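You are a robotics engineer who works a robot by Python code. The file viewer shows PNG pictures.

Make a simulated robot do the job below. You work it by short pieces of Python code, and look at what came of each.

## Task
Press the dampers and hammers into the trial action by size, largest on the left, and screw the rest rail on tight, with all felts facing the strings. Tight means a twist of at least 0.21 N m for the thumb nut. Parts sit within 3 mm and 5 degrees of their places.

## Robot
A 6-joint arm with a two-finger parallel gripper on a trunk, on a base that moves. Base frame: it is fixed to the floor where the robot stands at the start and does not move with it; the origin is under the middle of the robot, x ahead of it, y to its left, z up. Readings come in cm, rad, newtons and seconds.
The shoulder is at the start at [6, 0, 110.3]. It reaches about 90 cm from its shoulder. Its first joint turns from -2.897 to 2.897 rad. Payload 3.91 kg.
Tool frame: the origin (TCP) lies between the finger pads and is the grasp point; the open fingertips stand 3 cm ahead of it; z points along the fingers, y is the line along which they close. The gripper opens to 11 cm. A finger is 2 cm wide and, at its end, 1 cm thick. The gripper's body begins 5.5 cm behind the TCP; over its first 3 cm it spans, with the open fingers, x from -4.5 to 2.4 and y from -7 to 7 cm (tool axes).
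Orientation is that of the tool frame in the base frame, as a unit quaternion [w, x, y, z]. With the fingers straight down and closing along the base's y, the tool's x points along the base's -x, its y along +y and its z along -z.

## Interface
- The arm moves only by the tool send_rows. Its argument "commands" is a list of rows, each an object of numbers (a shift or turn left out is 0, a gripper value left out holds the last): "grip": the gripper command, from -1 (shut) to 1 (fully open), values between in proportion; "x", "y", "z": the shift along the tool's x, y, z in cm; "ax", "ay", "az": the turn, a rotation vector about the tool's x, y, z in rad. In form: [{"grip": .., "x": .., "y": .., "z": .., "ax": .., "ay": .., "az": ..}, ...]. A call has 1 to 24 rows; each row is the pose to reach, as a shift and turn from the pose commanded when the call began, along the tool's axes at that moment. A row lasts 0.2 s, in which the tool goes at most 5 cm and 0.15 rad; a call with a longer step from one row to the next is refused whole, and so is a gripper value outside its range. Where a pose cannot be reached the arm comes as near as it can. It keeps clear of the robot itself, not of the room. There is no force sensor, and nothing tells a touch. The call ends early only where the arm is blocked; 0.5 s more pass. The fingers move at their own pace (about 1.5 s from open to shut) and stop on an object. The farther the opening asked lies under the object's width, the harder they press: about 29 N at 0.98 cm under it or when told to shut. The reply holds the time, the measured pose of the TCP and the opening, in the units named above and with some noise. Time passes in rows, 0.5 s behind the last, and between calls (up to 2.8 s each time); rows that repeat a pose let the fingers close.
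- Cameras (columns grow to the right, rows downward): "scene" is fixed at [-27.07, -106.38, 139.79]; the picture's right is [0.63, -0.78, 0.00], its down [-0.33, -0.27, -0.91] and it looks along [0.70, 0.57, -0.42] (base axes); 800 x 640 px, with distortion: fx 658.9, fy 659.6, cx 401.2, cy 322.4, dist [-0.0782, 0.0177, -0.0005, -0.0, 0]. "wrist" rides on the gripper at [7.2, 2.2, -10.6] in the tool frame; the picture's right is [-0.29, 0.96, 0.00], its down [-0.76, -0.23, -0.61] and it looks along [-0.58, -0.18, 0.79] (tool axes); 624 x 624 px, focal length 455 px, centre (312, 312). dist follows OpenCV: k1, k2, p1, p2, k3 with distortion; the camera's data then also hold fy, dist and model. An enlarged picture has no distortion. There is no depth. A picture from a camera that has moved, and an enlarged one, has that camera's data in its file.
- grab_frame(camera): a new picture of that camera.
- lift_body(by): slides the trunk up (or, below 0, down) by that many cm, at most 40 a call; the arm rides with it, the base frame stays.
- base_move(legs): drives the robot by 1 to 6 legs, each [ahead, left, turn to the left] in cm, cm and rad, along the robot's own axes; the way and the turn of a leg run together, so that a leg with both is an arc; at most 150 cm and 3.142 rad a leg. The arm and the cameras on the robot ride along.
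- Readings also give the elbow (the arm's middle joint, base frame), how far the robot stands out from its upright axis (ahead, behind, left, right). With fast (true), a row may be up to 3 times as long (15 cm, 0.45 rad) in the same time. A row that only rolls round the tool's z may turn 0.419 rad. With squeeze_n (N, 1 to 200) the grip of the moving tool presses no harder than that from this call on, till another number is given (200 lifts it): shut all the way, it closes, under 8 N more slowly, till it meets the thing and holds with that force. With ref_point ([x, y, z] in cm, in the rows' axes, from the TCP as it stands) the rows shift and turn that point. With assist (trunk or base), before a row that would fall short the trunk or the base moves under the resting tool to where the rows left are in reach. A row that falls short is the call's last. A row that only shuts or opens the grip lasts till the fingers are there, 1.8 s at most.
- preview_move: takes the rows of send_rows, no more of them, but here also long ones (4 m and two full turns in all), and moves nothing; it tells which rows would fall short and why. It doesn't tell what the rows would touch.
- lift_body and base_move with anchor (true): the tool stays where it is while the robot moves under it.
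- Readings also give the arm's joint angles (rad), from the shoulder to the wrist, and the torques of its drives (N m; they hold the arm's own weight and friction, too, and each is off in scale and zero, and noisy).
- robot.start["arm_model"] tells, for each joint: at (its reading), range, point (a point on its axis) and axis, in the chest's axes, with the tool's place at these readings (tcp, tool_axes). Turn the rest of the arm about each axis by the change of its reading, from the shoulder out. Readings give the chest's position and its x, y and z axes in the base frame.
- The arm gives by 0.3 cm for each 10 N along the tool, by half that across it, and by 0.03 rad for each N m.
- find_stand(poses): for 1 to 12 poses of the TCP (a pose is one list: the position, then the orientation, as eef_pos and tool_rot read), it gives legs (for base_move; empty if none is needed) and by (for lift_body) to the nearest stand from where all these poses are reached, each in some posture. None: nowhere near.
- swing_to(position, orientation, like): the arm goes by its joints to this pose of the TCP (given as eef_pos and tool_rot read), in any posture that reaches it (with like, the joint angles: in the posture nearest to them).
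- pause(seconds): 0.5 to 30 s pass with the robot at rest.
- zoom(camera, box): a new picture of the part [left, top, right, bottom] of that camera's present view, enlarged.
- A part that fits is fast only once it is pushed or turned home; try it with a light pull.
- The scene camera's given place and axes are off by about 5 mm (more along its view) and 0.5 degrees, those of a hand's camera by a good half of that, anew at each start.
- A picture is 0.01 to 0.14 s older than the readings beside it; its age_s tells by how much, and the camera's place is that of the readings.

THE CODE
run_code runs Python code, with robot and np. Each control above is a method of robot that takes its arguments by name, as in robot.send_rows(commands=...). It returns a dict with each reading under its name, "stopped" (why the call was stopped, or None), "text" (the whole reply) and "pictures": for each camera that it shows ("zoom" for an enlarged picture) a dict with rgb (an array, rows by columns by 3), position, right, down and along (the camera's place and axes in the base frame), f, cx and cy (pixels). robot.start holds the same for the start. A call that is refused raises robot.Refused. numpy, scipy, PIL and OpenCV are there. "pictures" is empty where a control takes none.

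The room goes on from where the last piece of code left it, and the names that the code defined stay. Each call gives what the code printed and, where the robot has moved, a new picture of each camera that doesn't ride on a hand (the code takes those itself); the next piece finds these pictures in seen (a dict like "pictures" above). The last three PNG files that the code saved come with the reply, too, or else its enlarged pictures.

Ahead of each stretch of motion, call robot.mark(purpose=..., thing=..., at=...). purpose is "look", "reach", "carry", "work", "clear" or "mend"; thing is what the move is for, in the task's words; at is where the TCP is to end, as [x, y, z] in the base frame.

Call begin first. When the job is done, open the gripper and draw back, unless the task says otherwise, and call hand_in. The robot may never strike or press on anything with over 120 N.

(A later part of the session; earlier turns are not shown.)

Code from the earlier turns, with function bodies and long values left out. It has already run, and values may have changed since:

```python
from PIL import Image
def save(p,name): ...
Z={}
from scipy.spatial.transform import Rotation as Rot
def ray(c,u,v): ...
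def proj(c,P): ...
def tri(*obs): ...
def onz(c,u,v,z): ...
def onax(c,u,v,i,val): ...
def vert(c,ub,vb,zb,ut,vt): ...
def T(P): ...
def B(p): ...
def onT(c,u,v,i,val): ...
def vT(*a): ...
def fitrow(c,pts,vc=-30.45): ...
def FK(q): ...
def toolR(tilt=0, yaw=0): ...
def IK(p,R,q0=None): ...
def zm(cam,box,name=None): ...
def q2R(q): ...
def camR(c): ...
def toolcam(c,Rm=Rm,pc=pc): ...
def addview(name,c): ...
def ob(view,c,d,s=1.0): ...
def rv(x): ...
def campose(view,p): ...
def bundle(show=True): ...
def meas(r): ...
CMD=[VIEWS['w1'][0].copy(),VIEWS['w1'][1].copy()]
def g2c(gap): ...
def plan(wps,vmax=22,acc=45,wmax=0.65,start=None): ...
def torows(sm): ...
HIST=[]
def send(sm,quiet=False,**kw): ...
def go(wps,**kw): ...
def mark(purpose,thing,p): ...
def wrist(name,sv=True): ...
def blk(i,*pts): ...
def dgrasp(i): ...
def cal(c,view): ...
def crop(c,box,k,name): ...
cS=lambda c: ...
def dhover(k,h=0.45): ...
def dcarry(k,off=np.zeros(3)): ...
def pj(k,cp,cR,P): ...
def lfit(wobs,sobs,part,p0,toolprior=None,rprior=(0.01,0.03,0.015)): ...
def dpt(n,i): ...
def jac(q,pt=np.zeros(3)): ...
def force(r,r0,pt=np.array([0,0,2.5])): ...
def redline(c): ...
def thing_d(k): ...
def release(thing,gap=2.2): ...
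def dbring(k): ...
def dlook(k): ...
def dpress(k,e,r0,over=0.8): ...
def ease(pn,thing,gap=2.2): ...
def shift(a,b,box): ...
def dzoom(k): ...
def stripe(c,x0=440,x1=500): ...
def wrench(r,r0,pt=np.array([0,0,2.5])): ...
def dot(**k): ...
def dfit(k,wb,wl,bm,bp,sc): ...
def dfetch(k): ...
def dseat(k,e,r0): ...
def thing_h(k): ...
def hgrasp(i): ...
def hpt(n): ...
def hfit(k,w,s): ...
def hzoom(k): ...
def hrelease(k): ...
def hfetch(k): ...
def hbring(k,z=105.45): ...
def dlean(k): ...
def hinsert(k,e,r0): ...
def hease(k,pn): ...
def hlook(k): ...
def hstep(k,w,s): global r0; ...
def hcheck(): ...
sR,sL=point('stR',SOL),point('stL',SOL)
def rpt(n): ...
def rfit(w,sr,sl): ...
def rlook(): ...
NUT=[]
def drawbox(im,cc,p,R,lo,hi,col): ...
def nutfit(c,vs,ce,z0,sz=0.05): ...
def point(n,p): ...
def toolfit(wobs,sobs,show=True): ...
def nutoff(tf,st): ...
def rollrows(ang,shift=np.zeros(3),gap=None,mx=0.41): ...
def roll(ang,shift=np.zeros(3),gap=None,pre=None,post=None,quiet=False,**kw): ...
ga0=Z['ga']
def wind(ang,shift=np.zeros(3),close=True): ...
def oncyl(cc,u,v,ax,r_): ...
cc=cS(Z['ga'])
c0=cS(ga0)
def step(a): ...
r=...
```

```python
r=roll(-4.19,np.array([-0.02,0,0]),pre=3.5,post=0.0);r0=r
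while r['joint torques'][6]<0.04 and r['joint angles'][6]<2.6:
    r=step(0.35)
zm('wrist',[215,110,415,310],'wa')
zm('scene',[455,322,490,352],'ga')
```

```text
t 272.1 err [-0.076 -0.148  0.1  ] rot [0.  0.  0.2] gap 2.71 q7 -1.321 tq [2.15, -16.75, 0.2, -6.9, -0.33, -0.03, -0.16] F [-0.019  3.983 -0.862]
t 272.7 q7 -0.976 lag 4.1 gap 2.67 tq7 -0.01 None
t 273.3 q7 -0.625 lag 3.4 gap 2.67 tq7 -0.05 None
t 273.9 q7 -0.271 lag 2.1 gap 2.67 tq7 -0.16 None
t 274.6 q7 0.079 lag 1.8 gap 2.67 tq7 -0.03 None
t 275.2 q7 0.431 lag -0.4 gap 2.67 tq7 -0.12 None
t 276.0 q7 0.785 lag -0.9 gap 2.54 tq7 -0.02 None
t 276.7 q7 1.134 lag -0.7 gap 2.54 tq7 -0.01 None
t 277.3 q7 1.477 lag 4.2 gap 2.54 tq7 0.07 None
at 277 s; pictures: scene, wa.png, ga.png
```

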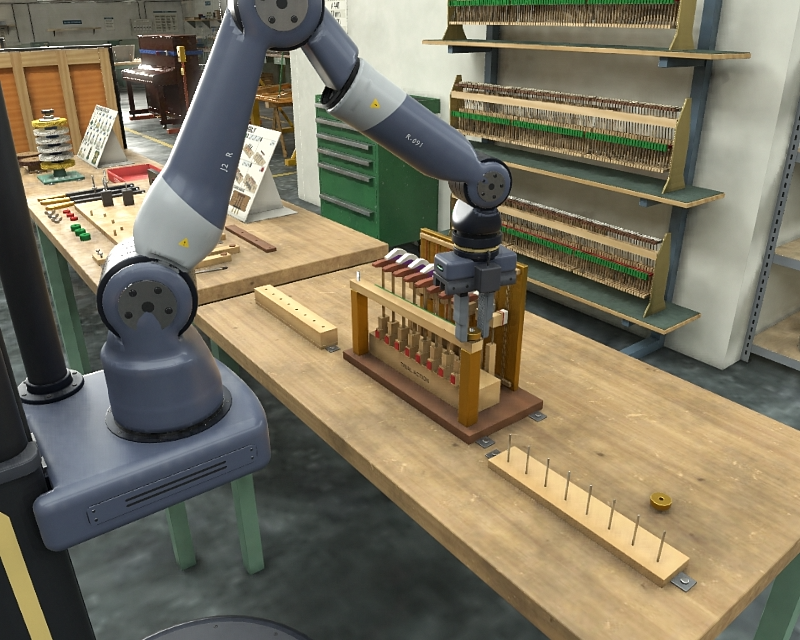

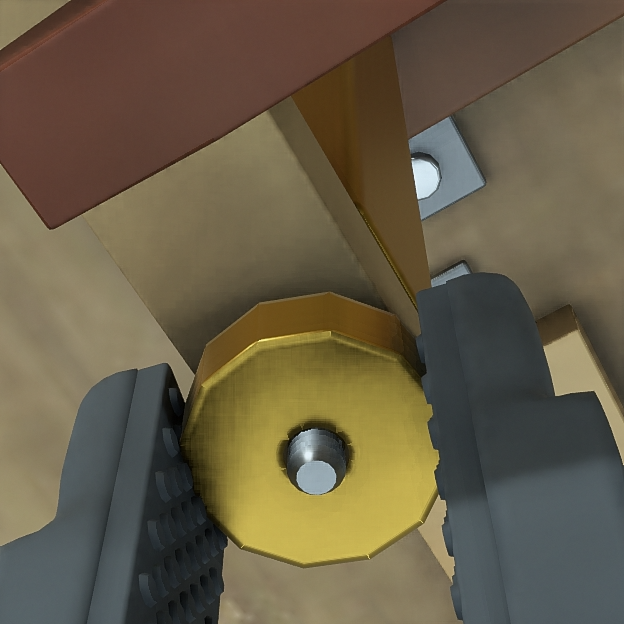

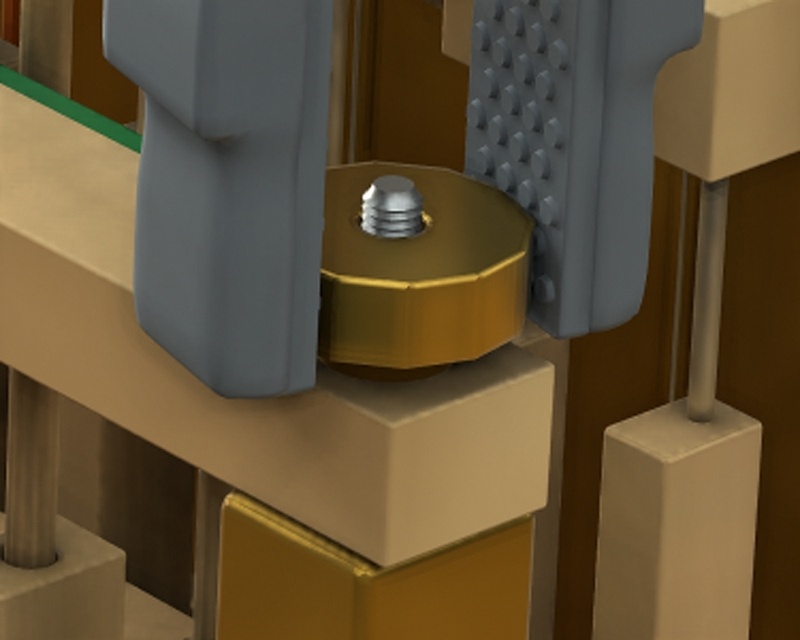

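```python
TQ0=-0.076
def nutang(save_as=None):
    c=zm('wrist',[215,110,415,310],save_as);ct=cal(c,'T');im=c['rgb'].astype(float)
    yel=(im[...,0]+im[...,1])/2-im[...,2]
    # outline of the top face against the background, on the side away from the camera
    m=onax(ct,318,458,2,1.88);an=np.radians(np.arange(125,236,1.0));rs=np.linspace(1.15,1.6,90);out=[]
    from scipy.ndimage import map_coordinates,gaussian_filter1d
    for a in an:
        P=m+np.stack([rs*np.cos(a),rs*np.sin(a),0*rs],1);uv=proj(ct,P);v=gaussian_filter1d(map_coordinates(yel,[uv[:,1],uv[:,0]],order=1),1.5);out.append(rs[np.argmin(np.gradient(v))])
    out=np.array(out);best=None
    for ph in np.arange(0,30,0.5):
        d=np.radians((np.degrees(an)-ph)%30-15);A_=np.stack([np.ones_like(an),np.cos(an),np.sin(an)],1);y=out-1.352/np.cos(d)
        e=np.abs(y-A_@np.linalg.lstsq(A_,y,rcond=None)[0]).mean()
        if best is None or e<best[0]: best=(e,ph)
    return best[1],round(best[0],4)
print(nutang())
r=robot.send_rows(commands=[dict(grip=-1)],squeeze_n=200);print(r['finger_gap'],r['joint torques'],nutang())
for it in range(6):
    r=step(0.12);print('   net',round(r['joint torques'][6]-TQ0,2),nutang('wa'))
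    if r['joint torques'][6]-TQ0>0.36: break
```

```text
(np.float64(23.0), np.float64(0.0368))
2.53 [-0.23, -17.14, 0.22, -5.82, 0.39, 0.2, -0.09] (np.float64(22.0), np.float64(0.0352))
t 278.3 q7 1.592 lag 9.6 gap 2.53 tq7 0.09 None
   net 0.17 (np.float64(22.5), np.float64(0.0261))
t 278.8 q7 1.716 lag 7.0 gap 2.53 tq7 0.09 None
   net 0.17 (np.float64(23.0), np.float64(0.0184))
t 279.4 q7 1.833 lag 7.8 gap 2.53 tq7 0.13 None
   net 0.21 (np.float64(23.0), np.float64(0.0036))
t 280.0 q7 1.951 lag 9.5 gap 2.53 tq7 0.15 None
   net 0.23 (np.float64(23.0), np.float64(0.0034))
t 280.5 q7 2.068 lag 11.1 gap 2.53 tq7 0.13 None
   net 0.21 (np.float64(23.5), np.float64(0.0068))
t 281.0 q7 2.194 lag 7.8 gap 2.53 tq7 0.11 None
   net 0.19 (np.float64(23.5), np.float64(0.0069))
at 281 s; pictures: scene, wa.png
```

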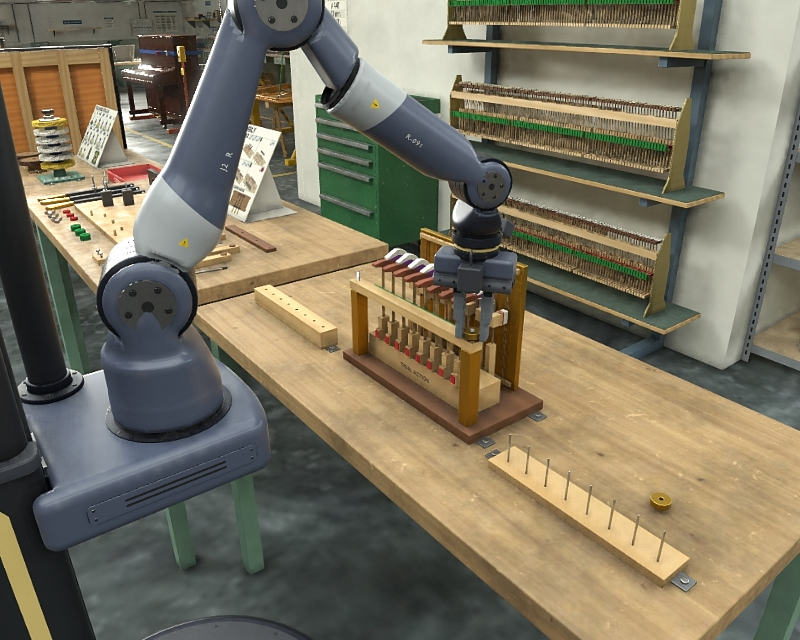

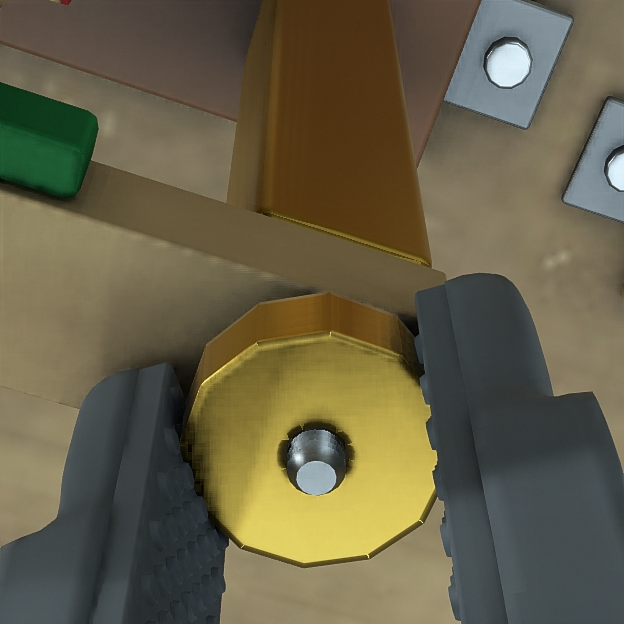

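```python
for it in range(3):
    r=step(0.25);print('   net',round(r['joint torques'][6]-TQ0,2),nutang('wa'))
    if r['joint torques'][6]-TQ0>0.40: break
zm('scene',[455,322,490,352],'ga')
```

```text
t 281.5 q7 2.442 lag 5.9 gap 2.53 tq7 0.16 None
   net 0.24 (np.float64(22.5), np.float64(0.0022))
t 282.0 q7 2.69 lag 7.7 gap 2.53 tq7 0.16 None
   net 0.24 (np.float64(22.5), np.float64(0.0031))
t 282.6 q7 2.939 lag 9.4 gap 2.53 tq7 0.2 None
   net 0.28 (np.float64(22.5), np.float64(0.0036))
at 283 s; pictures: scene, wa.png, ga.png
```

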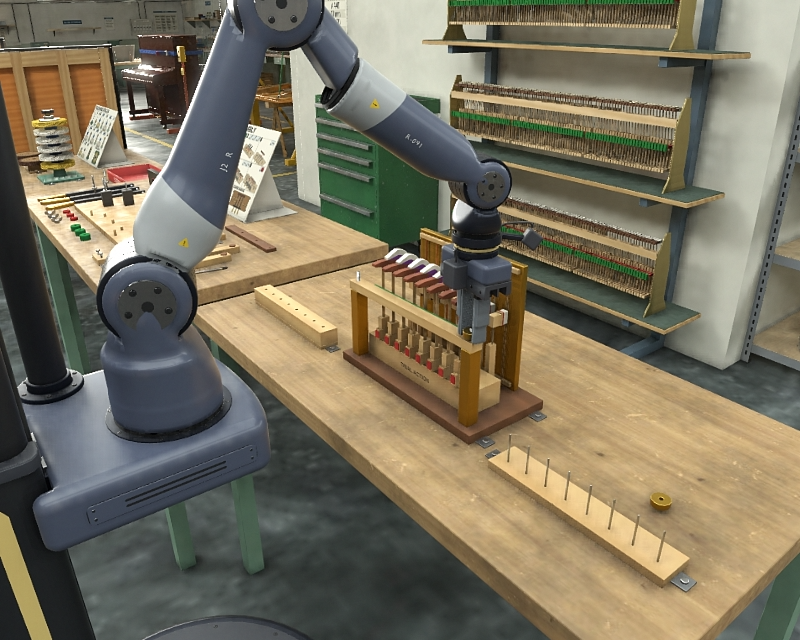

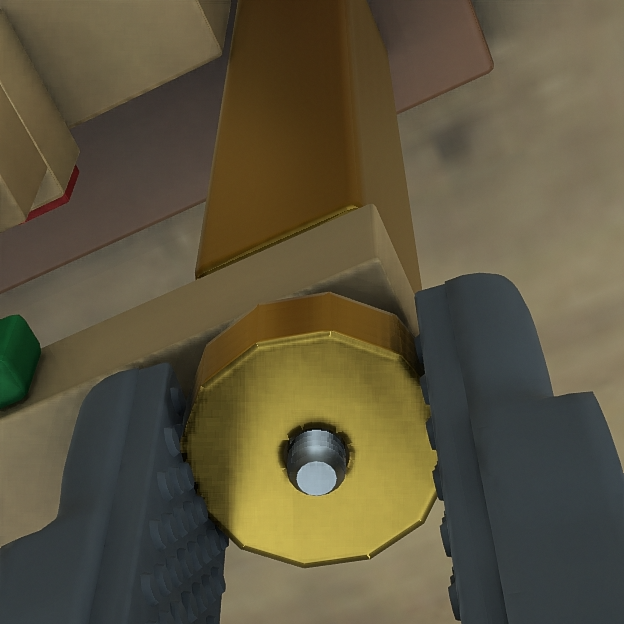

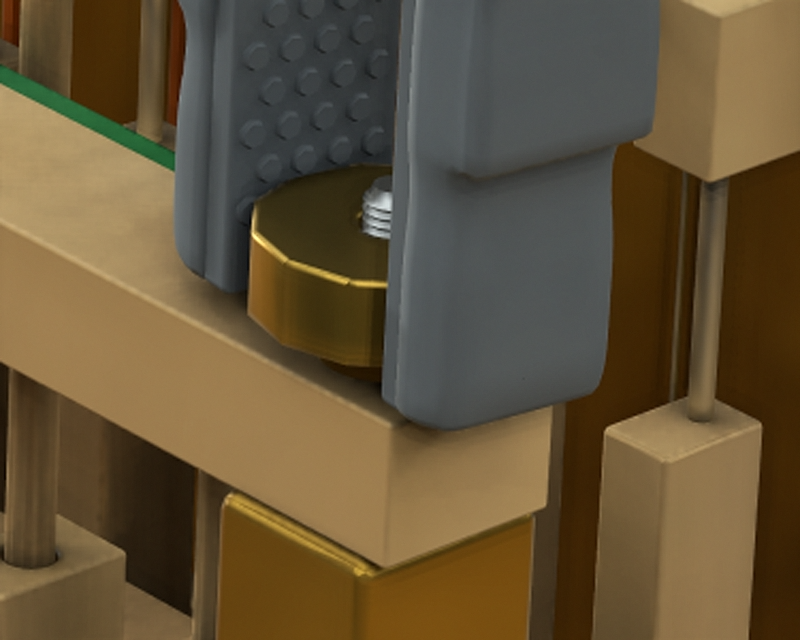

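```python
r=roll(-2.2,pre=3.5,post=0.0);print(nutang())
nets=[]
for it in range(7):
    r=step(0.3);nets.append(r['joint torques'][6]-TQ0);print('   net',round(nets[-1],2),nutang('wa'))
    if (len(nets)>1 and np.mean(nets[-2:])>0.33) or nets[-1]>0.42: break
zm('scene',[455,322,490,352],'ga')
```

```text
t 285.3 err [ 0.004 -0.18   0.1  ] rot [-5.5  2.5  0.4] gap 2.62 q7 0.757 tq [0.51, -16.39, 0.32, -6.03, 0.22, -0.19, -0.05] F [-0.312 -3.73   0.859]
(np.float64(29.0), np.float64(0.0419))
t 286.0 q7 1.047 lag 8.5 gap 2.61 tq7 0.25 None
   net 0.33 (np.float64(29.0), np.float64(0.008))
t 286.5 q7 1.346 lag 8.4 gap 2.65 tq7 0.24 None
   net 0.32 (np.float64(0.5), np.float64(0.049))
t 287.1 q7 1.655 lag 4.1 gap 2.68 tq7 0.09 None
   net 0.17 (np.float64(10.5), np.float64(0.026))
t 287.7 q7 1.941 lag 9.7 gap 2.54 tq7 0.22 None
   net 0.3 (np.float64(22.0), np.float64(0.0056))
t 288.4 q7 2.244 lag 9.2 gap 2.54 tq7 0.34 None
   net 0.42 (np.float64(21.0), np.float64(0.0039))
at 288 s; pictures: scene, wa.png, ga.png
```

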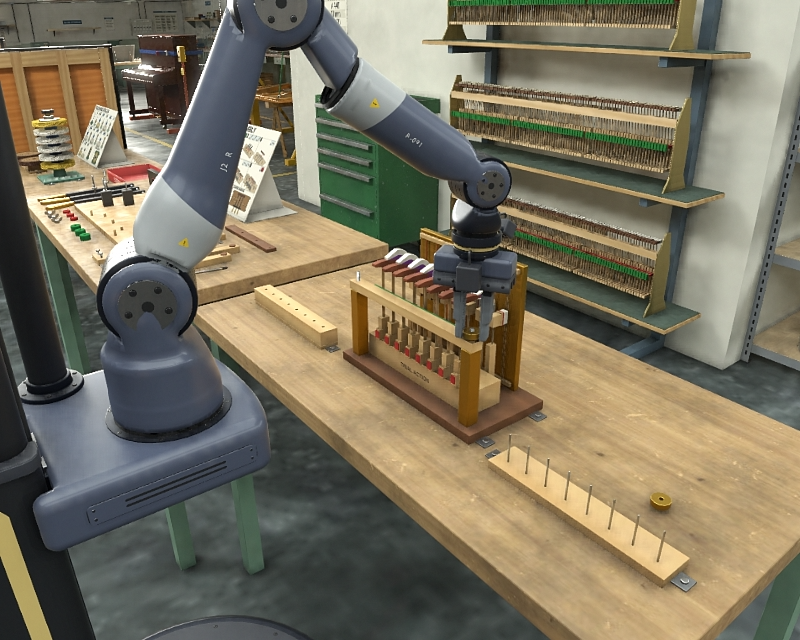

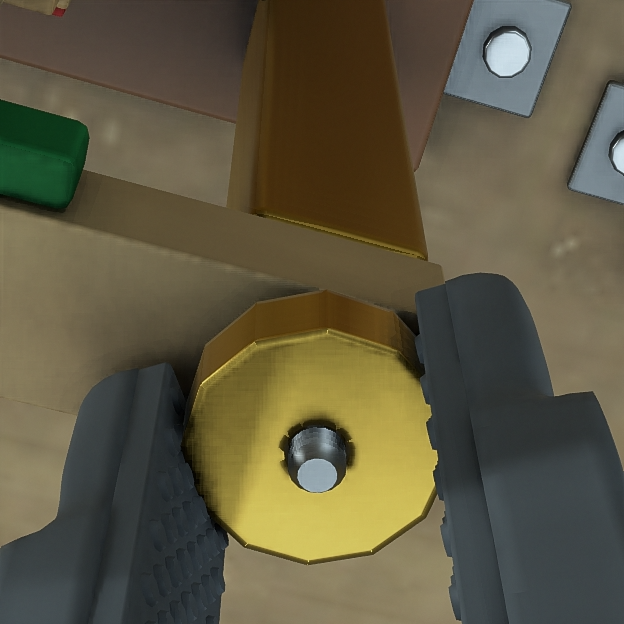

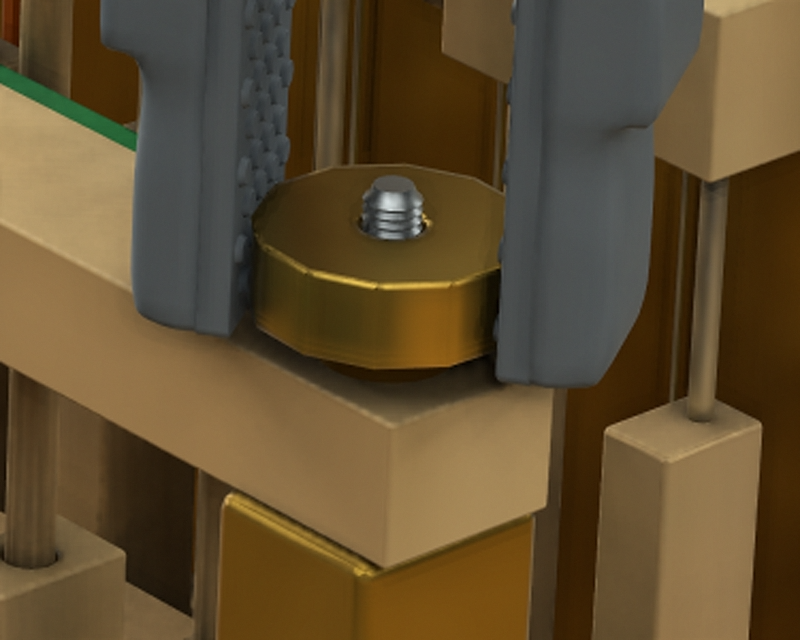

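```python
mark('clear','thumb nut',CMD[0]+[0,0,4])
send([[CMD[0].copy(),CMD[1],3.6]],quiet=True)
psi0=np.arctan2(-CMD[1][1,0],-CMD[1][0,0]);ps2=NUT[1][1]+np.radians(15);print(psi0,ps2)
RN=toolR(0,ps2);m2=NUT[1][0]
g=np.array([m2[0],m2[1],83.40])-np.array([0.05,-0.15,0]);c=CMD[0].copy()
mark('reach','second thumb nut',g)
sm=plan([dict(p=c+[0,0,4.2],r=1.2,v=10),dict(p=[65,-63,102],R=toolR(0,psi0+0.55*(ps2-psi0)),r=5,gap=6),dict(p=g+[0,0,5.5],R=RN,r=2.5,gap=6),dict(p=g+[0,0,1.9],v=5,gap=6)],wmax=0.72,acc=30)
for s_ in sm:
    if s_[0][1]>-50: s_[2]=None
print(len(sm),robot.preview_move(commands=torows(sm[:24]))['text'])
r=send(sm)
zm('wrist',[215,110,415,310],'wa')
zm('scene',[440,315,500,365],'gR')
```

```text
-2.5899999999999994 0.11128873849507351
28 every row is in reach
t 294.8 rows 24 cmd [ 68.489 -74.918  88.7  ] err [-0.008 -0.02   0.04 ] rot mrad [ 1.6  2.3 -2. ] gap 6.05 tq [0.74, -26.56, -0.01, -6.82, -0.03, -0.08, -0.05]
t 296.0 rows 4 cmd [ 68.609 -75.33   85.3  ] err [ 0.022 -0.272  0.08 ] rot mrad [ 1.6  2.3 -2. ] gap 6.05 tq [0.47, -26.94, -0.07, -6.98, -0.02, -0.1, -0.05]
at 296 s; pictures: scene, wa.png, gR.png
```

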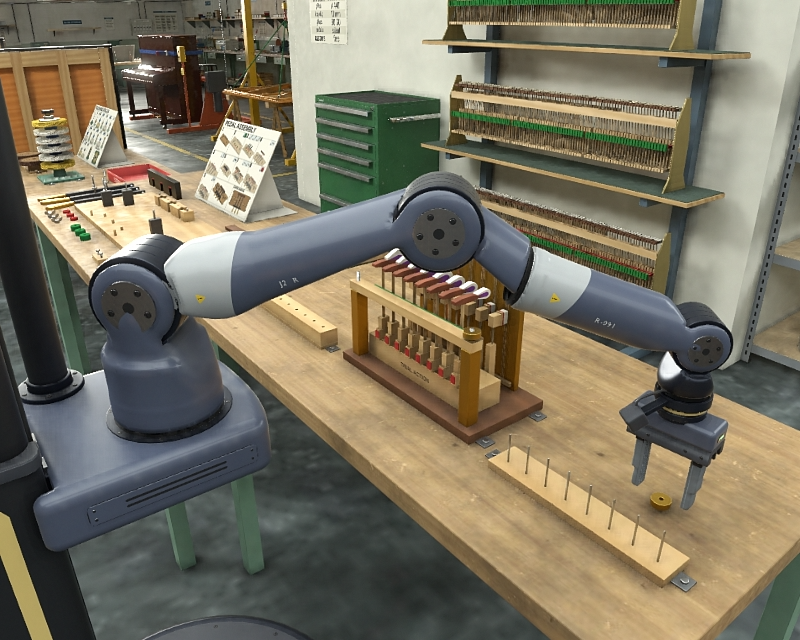

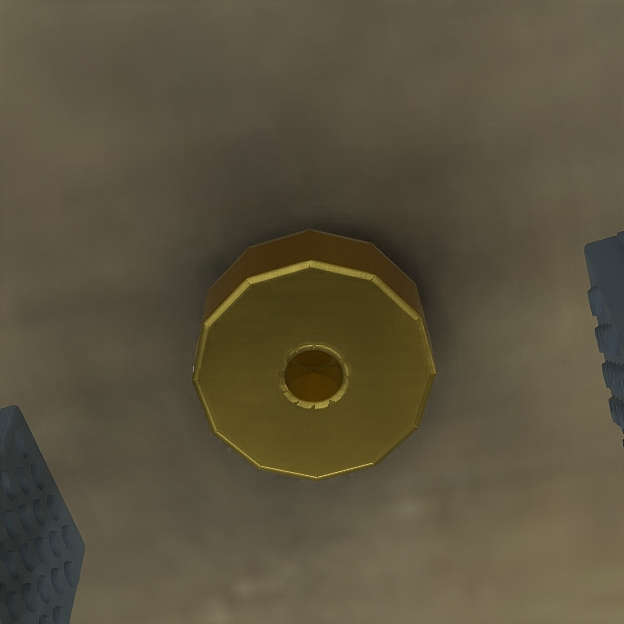

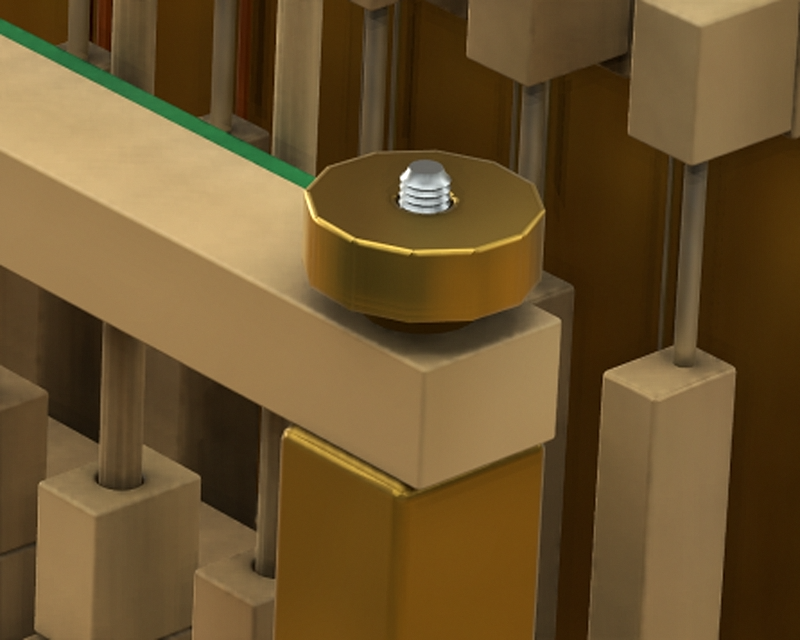

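```python
x=nutfit(Z['wa'],[(311,261),(375,276),(421,318),(436,374),(418,428),(376,463),(318,479),(259,468),(213,433),(193,379),(203,321),(248,278)],(314.5,376),3.94,0.08)
g=CMD[0]+CMD[1]@[x[0]+0.03,x[1]-0.02,0];g[2]=CMD[0][2]-(x[2]-1.97)
print(g)
sm=plan([dict(p=g,v=3,gap=4.0)],acc=15)
r=send(sm+[[g,RN,0.0]])
assert 2.4<r['finger_gap']<2.8
zm('wrist',[215,110,415,310],'wa')
```

```text
centre [-0.11  -0.048  3.94 ] fit [-0.123 -0.055  3.965] R 1.391 vertex deg -14.7 rms 0.62
[ 68.71  -75.394  83.305]
t 297.9 rows 6 cmd [ 68.71  -75.394  83.305] err [-0.031 -0.104  0.025] rot mrad [ 3.2  4.6 -2. ] gap 2.7 tq [0.72, -27.15, 0.44, -7.09, 0.03, -0.04, -0.09]
at 298 s; pictures: scene, wa.png
```

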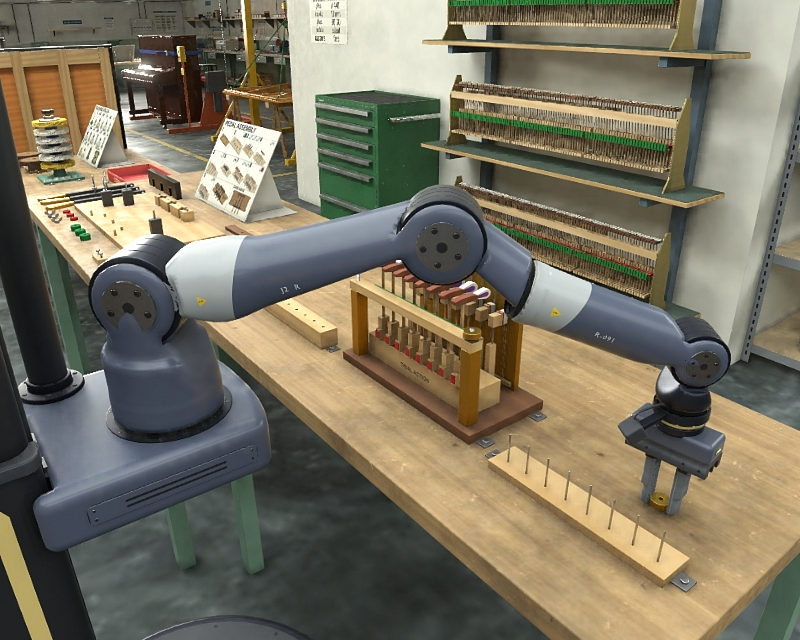

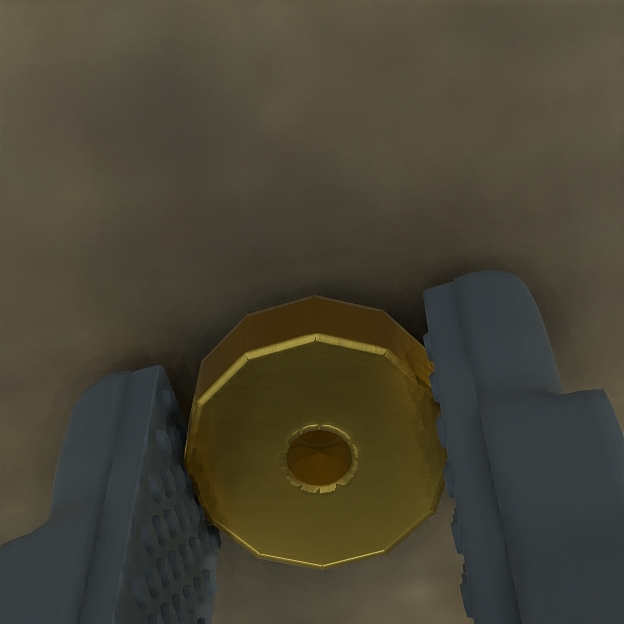

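```python
xn=nutfit(Z['wa'],[(315,334),(386,347),(435,513),(386,553),(323,568),(258,555),(208,516),(185,460),(198,402),(246,355)],(319,458),1.95)
RS=toolR(0,3.21);OFFS=np.array([-0.11,-0.12,0.03])
h=sL+[0,0,xn[2]+1.4+0.35]-RS@[xn[0],xn[1],0]-OFFS;c=CMD[0].copy()
mark('carry','second thumb nut',h-[0,0,1.7])
sm=plan([dict(p=c+[0,0,4],r=2,v=14),dict(p=[57.5,-56,104],R=toolR(0,1.35),r=7),dict(p=[55.5,-16,105.2],R=RS,r=3.5),dict(p=h+[0,0,2.2],r=1.4,v=10),dict(p=h,v=4)],vmax=23,wmax=0.74,acc=35)
print(len(sm),np.array([s_[0] for s_ in sm]))
cut=max(i for i,s_ in enumerate(sm[:24]))+1
print(robot.preview_move(commands=torows(sm[:24]))['text'])
```

```text
centre [-0.016  0.013  1.95 ] fit [-0.027  0.014  1.973] R 1.387 vertex deg -14.9 rms 0.68
30 [[ 68.71  -75.394  83.977]
 [ 68.684 -75.35   85.993]
 [ 68.161 -74.444  88.062]
 [ 66.977 -72.396  89.886]
 [ 65.664 -70.124  91.841]
 [ 64.351 -67.852  93.797]
 [ 63.038 -65.581  95.753]
 [ 61.724 -63.309  97.708]
 [ 60.411 -61.037  99.664]
 [ 59.213 -58.666 101.435]
 [ 58.282 -56.064 102.773]
 [ 57.638 -53.332 103.653]
 [ 57.248 -50.415 104.125]
 [ 57.066 -47.317 104.26 ]
 [ 56.91  -44.196 104.354]
 [ 56.754 -41.076 104.448]
 [ 56.598 -37.955 104.541]
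 [ 56.442 -34.835 104.635]
 [ 56.286 -31.715 104.729]
 [ 56.13  -28.594 104.822]
 [ 55.974 -25.474 104.916]
 [ 55.818 -22.353 105.009]
 [ 55.667 -19.286 105.101]
 [ 55.907 -17.366 105.091]
 [ 56.728 -16.2   104.951]
 [ 58.56  -15.693 104.596]
 [ 60.051 -15.543 104.041]
 [ 60.435 -15.505 103.349]
 [ 60.494 -15.499 102.569]
 [ 60.494 -15.499 102.013]]
every row is in reach
at 298 s; pictures: scene
```

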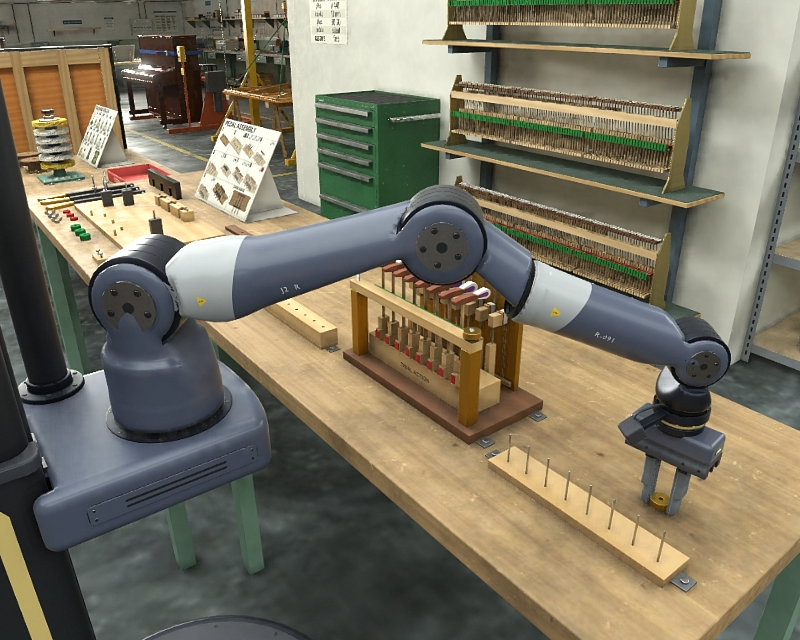

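```python
sm=plan([dict(p=c+[0,0,4],r=2,v=14),dict(p=[55.5,-54,104.8],r=8),dict(p=[55,-15.5,105.3],r=4),dict(p=h+[0,0,2.2],r=1.4,v=11),dict(p=h,v=4.5)],vmax=23.5,acc=40)
N=len(sm);print(N);assert N<=24
w_=np.ones(N);w_[0]=0;w_[1]=0.6;w_[-1]=0.5;fr=np.cumsum(w_)/w_.sum();print((3.21-ps2)/w_.sum())
for s_,f_ in zip(sm,fr): s_[1]=toolR(0,ps2+f_*(3.21-ps2))
print(robot.preview_move(commands=torows(sm))['text'])
assert (3.21-ps2)/w_.sum()<0.149
r0=send(sm);print(r0['joint angles'])
zm('wrist',[150,0,450,300],'wb')
zm('wrist',[215,110,415,310],'wa')
zm('scene',[332,245,387,295],'ga')
```

```text
23
0.1468583536258259
every row is in reach
t 303.4 rows 23 cmd [ 60.494 -15.499 102.013] err [-0.169 -0.124  0.057] rot mrad [-0.6  4.  -5.3] gap 2.7 tq [0.87, -17.28, -0.2, -6.26, 0.04, -0.05, -0.08]
[-0.361, 0.571, 0.0, 1.545, 0.003, 1.03, -2.845]
at 303 s; pictures: scene, wb.png, wa.png, ga.png
```

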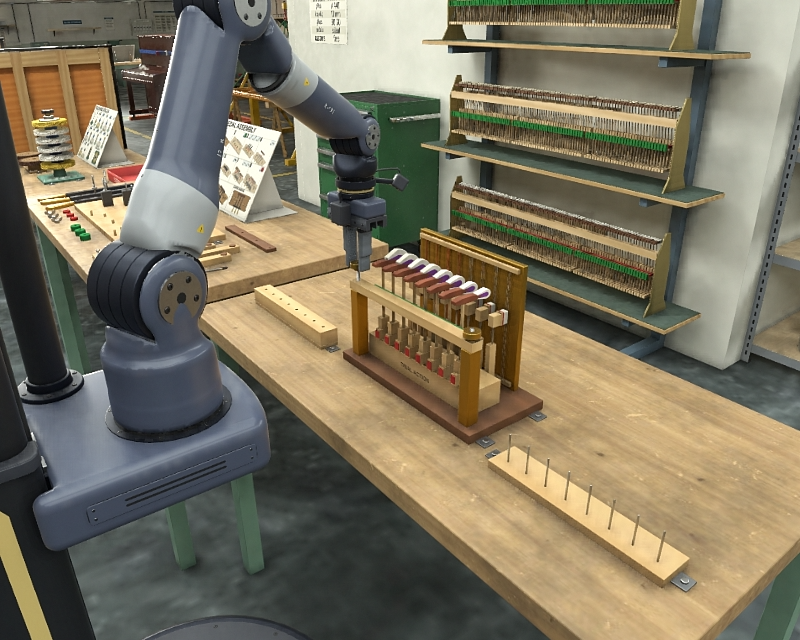

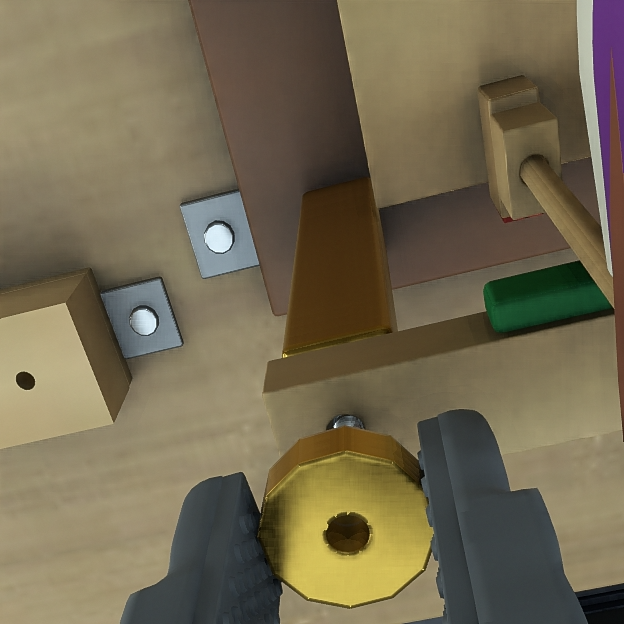

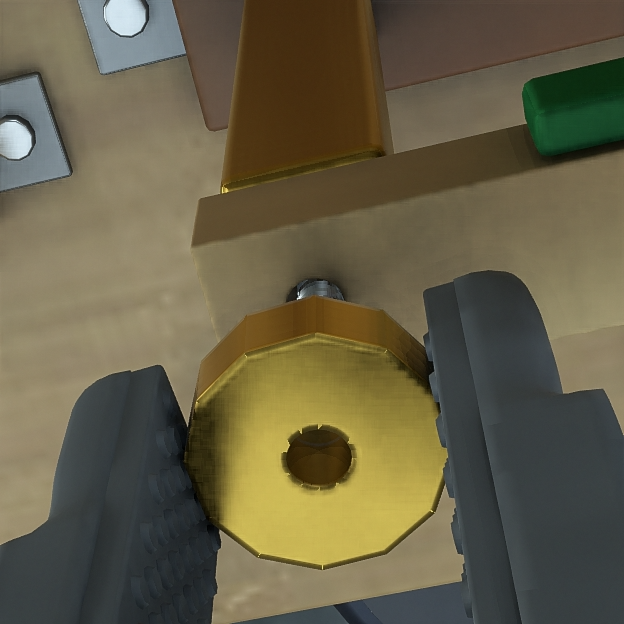

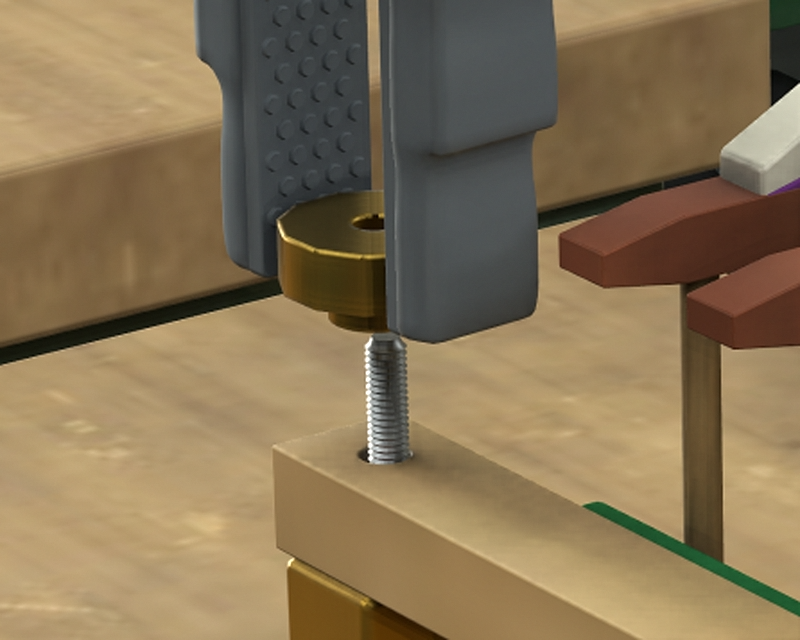

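```python
bias=385.5-proj(cS(Z['ga']),sL)[0];print(bias)
tf=toolfit([(Z['wb'],dict(hole0=(534,169),tabNL=(219,236),tabH=(144,320),hr7=(25.5,380))),(Z['wa'],dict(srL=(319.5,301)))],[(Z['ga'],[('sil',(xn[0],xn[1],2.4,xn[3]),(277-bias,None))])])
d=CMD[0]+tf[:3]+rv(tf[3:])@CMD[1]@[xn[0],xn[1],xn[2]+1.4]-sL;print(d)
assert np.abs(d[:2]).max()<0.2
ZT=CMD[0][2]-d[2];p=CMD[0]-[d[0],d[1]*0.7,0]
r=go([dict(p=p-[0,0,0.15],v=1,r=0.05),dict(p=[p[0],p[1],ZT-0.7],v=2)]);F=force(r,r0);print(F,ZT)
if F[2]<4:
    r=go([dict(p=[p[0],p[1],ZT-1.55],v=2)]);F=force(r,r0);print(F)
zm('wrist',[215,110,415,310],'wa')
zm('scene',[341,260,376,290],'ga')
```

```text
1.4766091680224918
res [ 0.5  0.4 -0.  -0.7 -0.5  1.4 -1.3 -1.3  1.  -0.5  0.7 -0.5  0.8  0.4
  1.1 -1.  -1.3] tool-cmd [-0.164 -0.04   0.072] [ 1.2 -1.9 -2. ]
[-0.047  0.084  0.392]
t 304.5 rows 4 cmd [ 60.541 -15.557 100.922] err [-0.02  -0.111 -0.182] rot mrad [-0.6  4.   2.8] gap 2.7 tq [1.13, -17.11, 0.1, -6.14, -0.04, -0.11, -0.05]
[-0.251  0.502  0.439] 101.6217637492145
t 305.3 rows 3 cmd [ 60.541 -15.557 100.072] err [0.041 0.017 0.358] rot mrad [-0.3  2.   2.8] gap 2.7 tq [1.3, -14.0, 0.16, -5.05, -0.12, -0.13, -0.15]
[-1.656  0.384  7.589]
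at 305 s; pictures: scene, wa.png, ga.png
```

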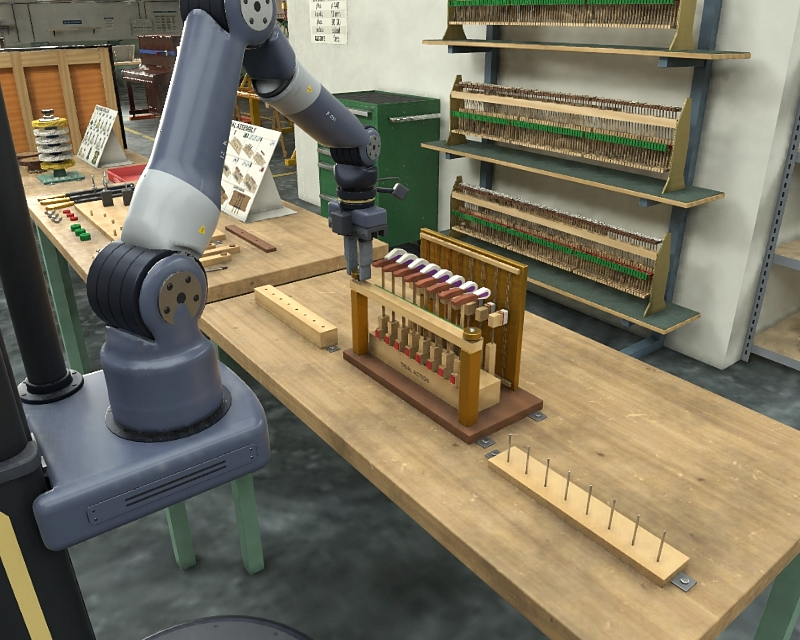

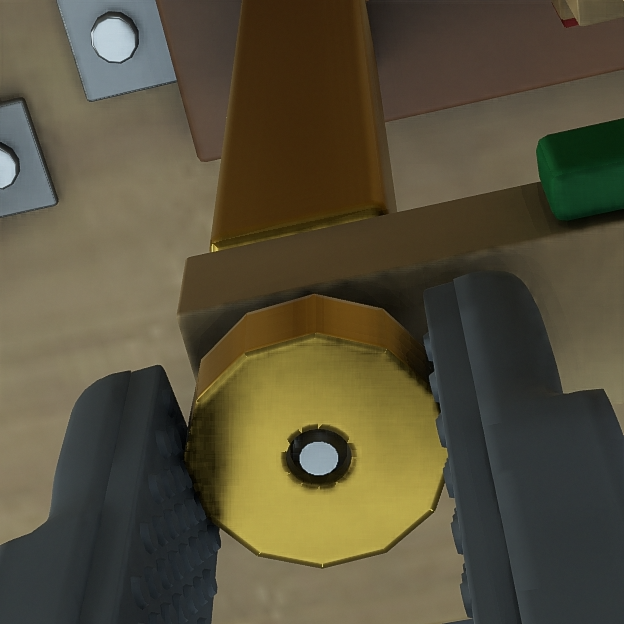

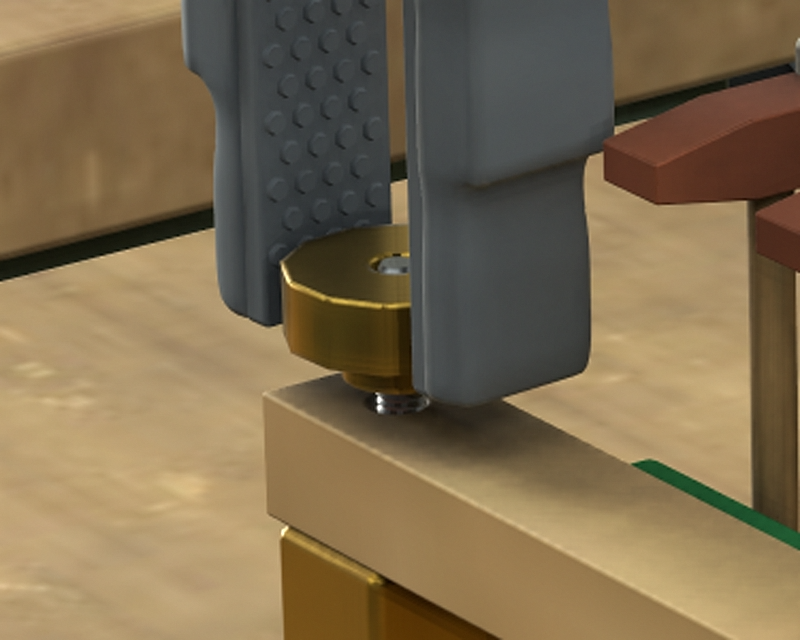

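```python
mark('work','second thumb nut',CMD[0]-[0,0,0.25])
r=roll(5.76,np.array([-0.02,0,0]))
ims=[zm('scene',[341,260,376,290])['rgb']]
for it in range(3):
    assert r['joint torques'][6]-TQ0<0.15
    r=roll(-5.76,np.array([0,0,[99.98,99.93,99.88][it]-CMD[0][2]]),pre=3.5,quiet=True)
    r=roll(5.76,np.array([0,0,-0.05]),pre=0.0)
    ims.append(zm('scene',[341,260,376,290])['rgb'])
Image.fromarray(np.concatenate([i[150:500,200:600] for i in ims],1)).save('seq.png')
zm('wrist',[215,110,415,310],'wa')
```

```text
t 308.9 err [-0.026 -0.004  0.228] rot [0.  0.  3.7] gap 2.7 q7 2.908 tq [1.49, -14.81, 0.18, -4.39, -0.22, 0.23, -0.04] F [0.576 1.704 5.239]
t 317.3 err [-0.202 -0.17   0.   ] rot [2.9 3.4 5.7] gap 2.49 q7 2.904 tq [1.03, -17.2, -0.06, -6.69, -0.08, -0.05, -0.11] F [-0.935  0.078  0.265]
t 325.7 err [-0.175 -0.153  0.06 ] rot [-0.8  1.8 -2.6] gap 2.66 q7 2.911 tq [0.84, -16.98, 0.25, -6.34, -0.09, -0.03, -0.05] F [-0.415 -0.105  0.704]
t 333.8 err [-0.17  -0.049 -0.03 ] rot [-2.6  1.  -0.2] gap 2.69 q7 2.916 tq [0.78, -17.23, 0.12, -6.39, -0.03, -0.16, -0.06] F [-0.378 -0.266  0.249]
at 334 s; pictures: scene, seq.png, wa.png
```

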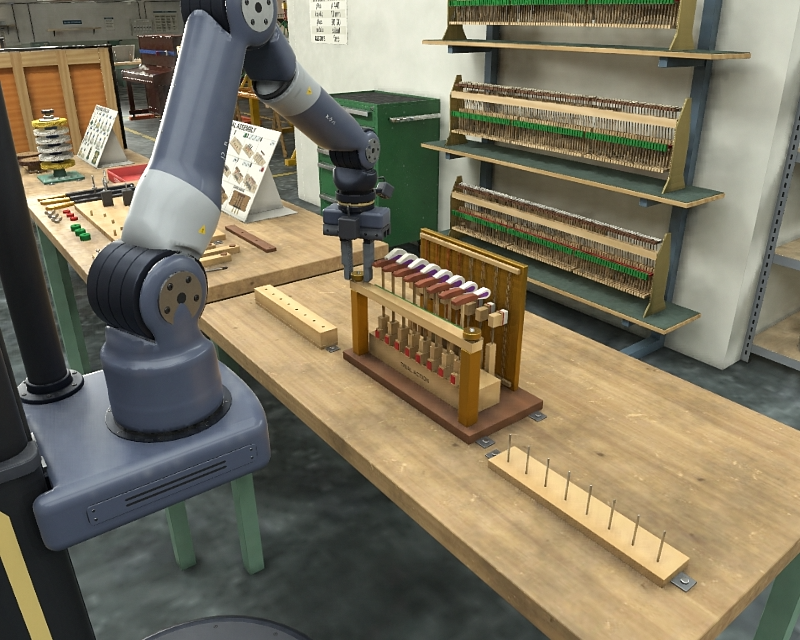

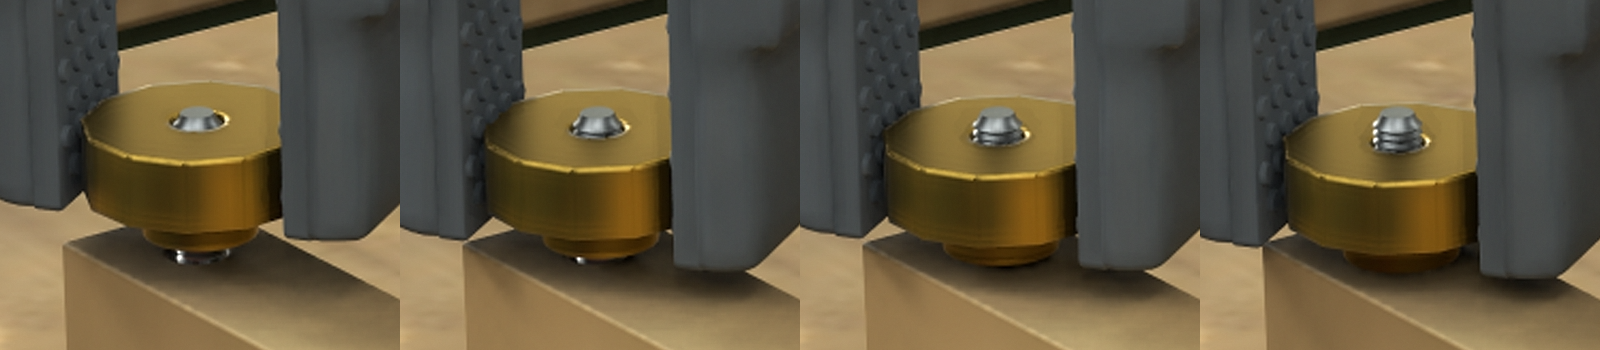

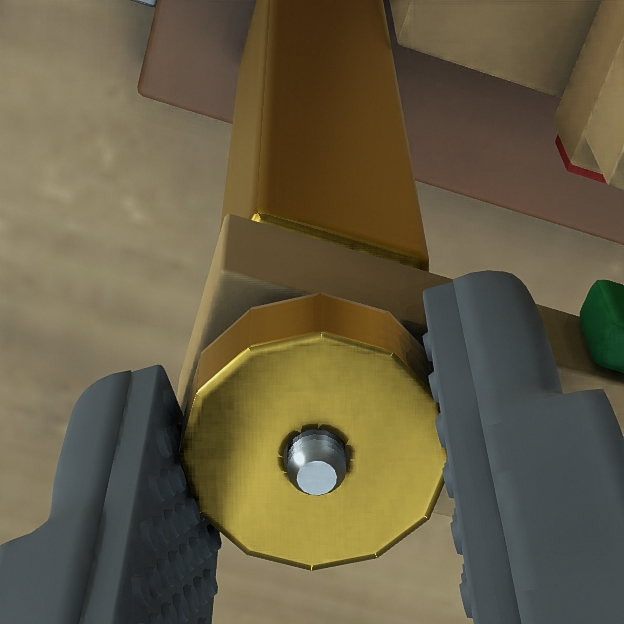

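```python
r=roll(-5.76,pre=3.5,quiet=True)
r=roll(3.0,np.array([0,0,-0.03]),pre=0.0);print(nutang())
nets=[r['joint torques'][6]-TQ0]
while r['joint angles'][6]<2.55:
    r=step(0.4);nets.append(r['joint torques'][6]-TQ0);print('   net',round(nets[-1],2),nutang('wa'))
    if np.mean(nets[-2:])>0.33 or nets[-1]>0.42: break
zm('scene',[341,260,376,290],'ga')
```

```text
t 340.6 err [-0.036 -0.089  0.01 ] rot [ 0.4 -2.   5.4] gap 2.5 q7 0.143 tq [0.93, -16.78, 0.12, -6.0, -0.04, 0.18, 0.08] F [0.198 0.266 0.913]
(np.float64(21.5), np.float64(0.0244))
t 341.2 q7 0.543 lag 8.3 gap 2.5 tq7 0.14 None
   net 0.22 (np.float64(23.5), np.float64(0.0119))
t 342.0 q7 0.948 lag 3.9 gap 2.5 tq7 0.26 None
   net 0.34 (np.float64(22.0), np.float64(0.036))
t 342.5 q7 1.342 lag 12.0 gap 2.5 tq7 0.26 None
   net 0.34 (np.float64(22.0), np.float64(0.0315))
at 343 s; pictures: scene, wa.png, ga.png
```

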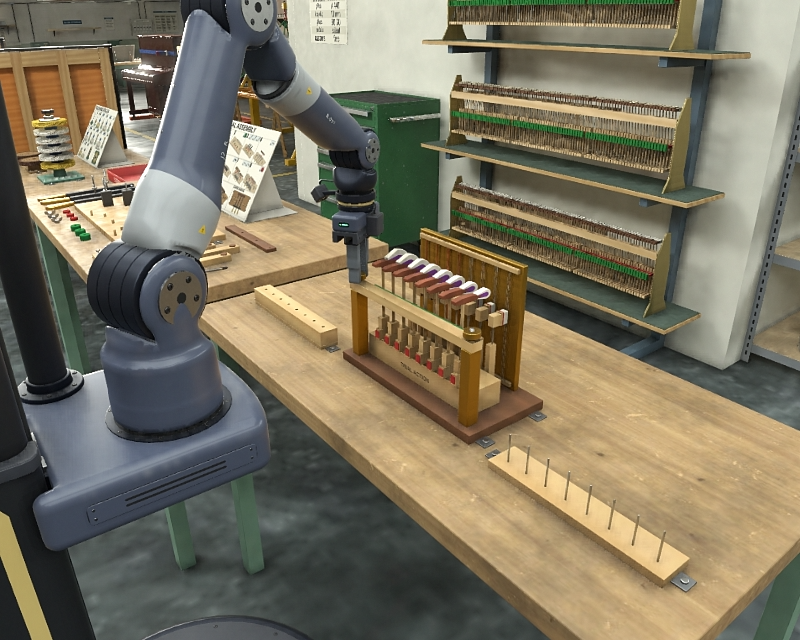

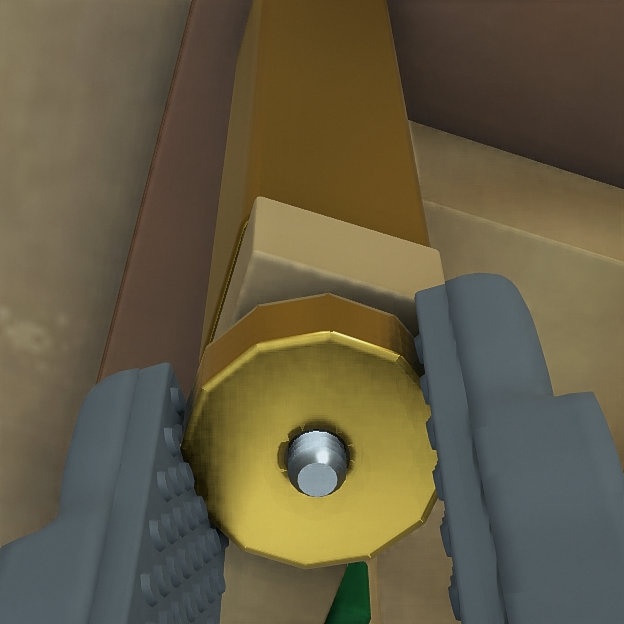

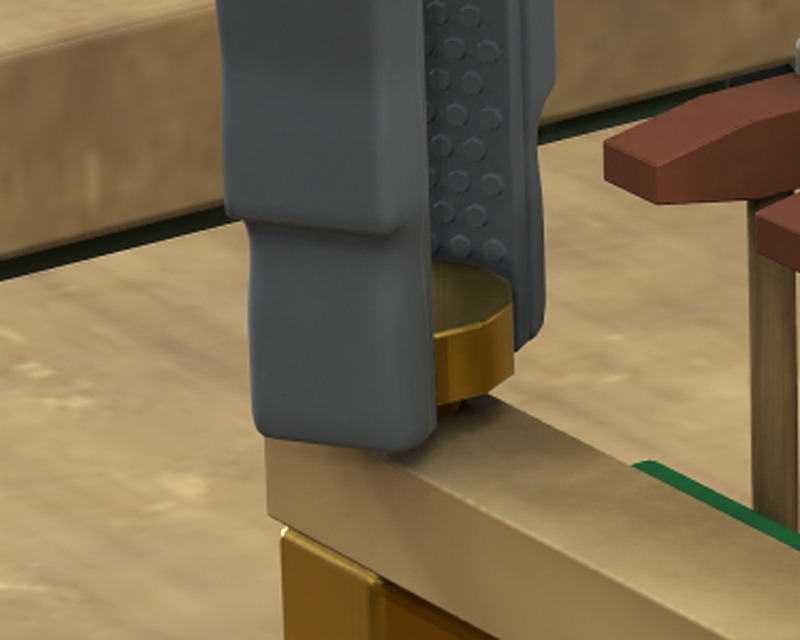

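```python
r=step(0.4);print('net',round(r['joint torques'][6]-TQ0,2),nutang())
assert r['joint torques'][6]-TQ0>0.25
c=CMD[0].copy();end=np.array([50,-14,116.])
mark('clear','second thumb nut',end)
send([[c,CMD[1],3.6]],quiet=True)
sm=plan([dict(p=c+[0,0,7],r=2.5,v=12),dict(p=end,v=18)],acc=30)
for s_ in sm:
    if s_[0][2]>106.5: s_[2]=11
r=send(sm);print(r['text'])
zm('scene',[335,225,535,385],'f1')
zm('scene',[365,235,495,345],'gb')
wrist('wf')
```

```text
t 343.2 q7 1.742 lag 14.1 gap 2.51 tq7 0.31 None
net 0.39 (np.float64(21.5), np.float64(0.0208))
t 346.9 rows 10 cmd [ 50. -14. 116.] err [ 0.007 -0.138  0.16 ] rot mrad [0. 0. 0.] gap 11.0 tq [1.06, -10.26, 0.25, -7.23, 0.02, -0.09, -0.06]
t: 346.9
eef_pos: [45.28, -25.5, 116.16]
tool_rot: [0.0, 0.727, 0.687, 0.0]
finger_gap: 11.0
joint angles: [-0.504, 0.171, 0.0, 1.614, 0.002, 1.356, 1.895]
joint torques: [1.06, -10.26, 0.25, -7.23, 0.02, -0.09, -0.06]
elbow: [14.05, -33.92, 146.76]
joints allow a turn about the tool's z of: [1.047, -4.887]
trunk travel left (down, up): [-54.3, 4.7]
robot x, y, heading: [5.15, -33.52, -0.238]
stands out: [44.1, 29.6, 29.6, 29.6]
chest position: [5.16, -33.46, 110.24]
chest axes: [[0.972, -0.235, -0.0003], [0.235, 0.972, -0.0007], [0.0004, 0.0007, 1.0]]
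wf cam-derived err [ 0.061 -0.05   0.116] [ 2.1  1.5 -0.4]
at 347 s; pictures: scene, f1.png, gb.png, wf.png
```

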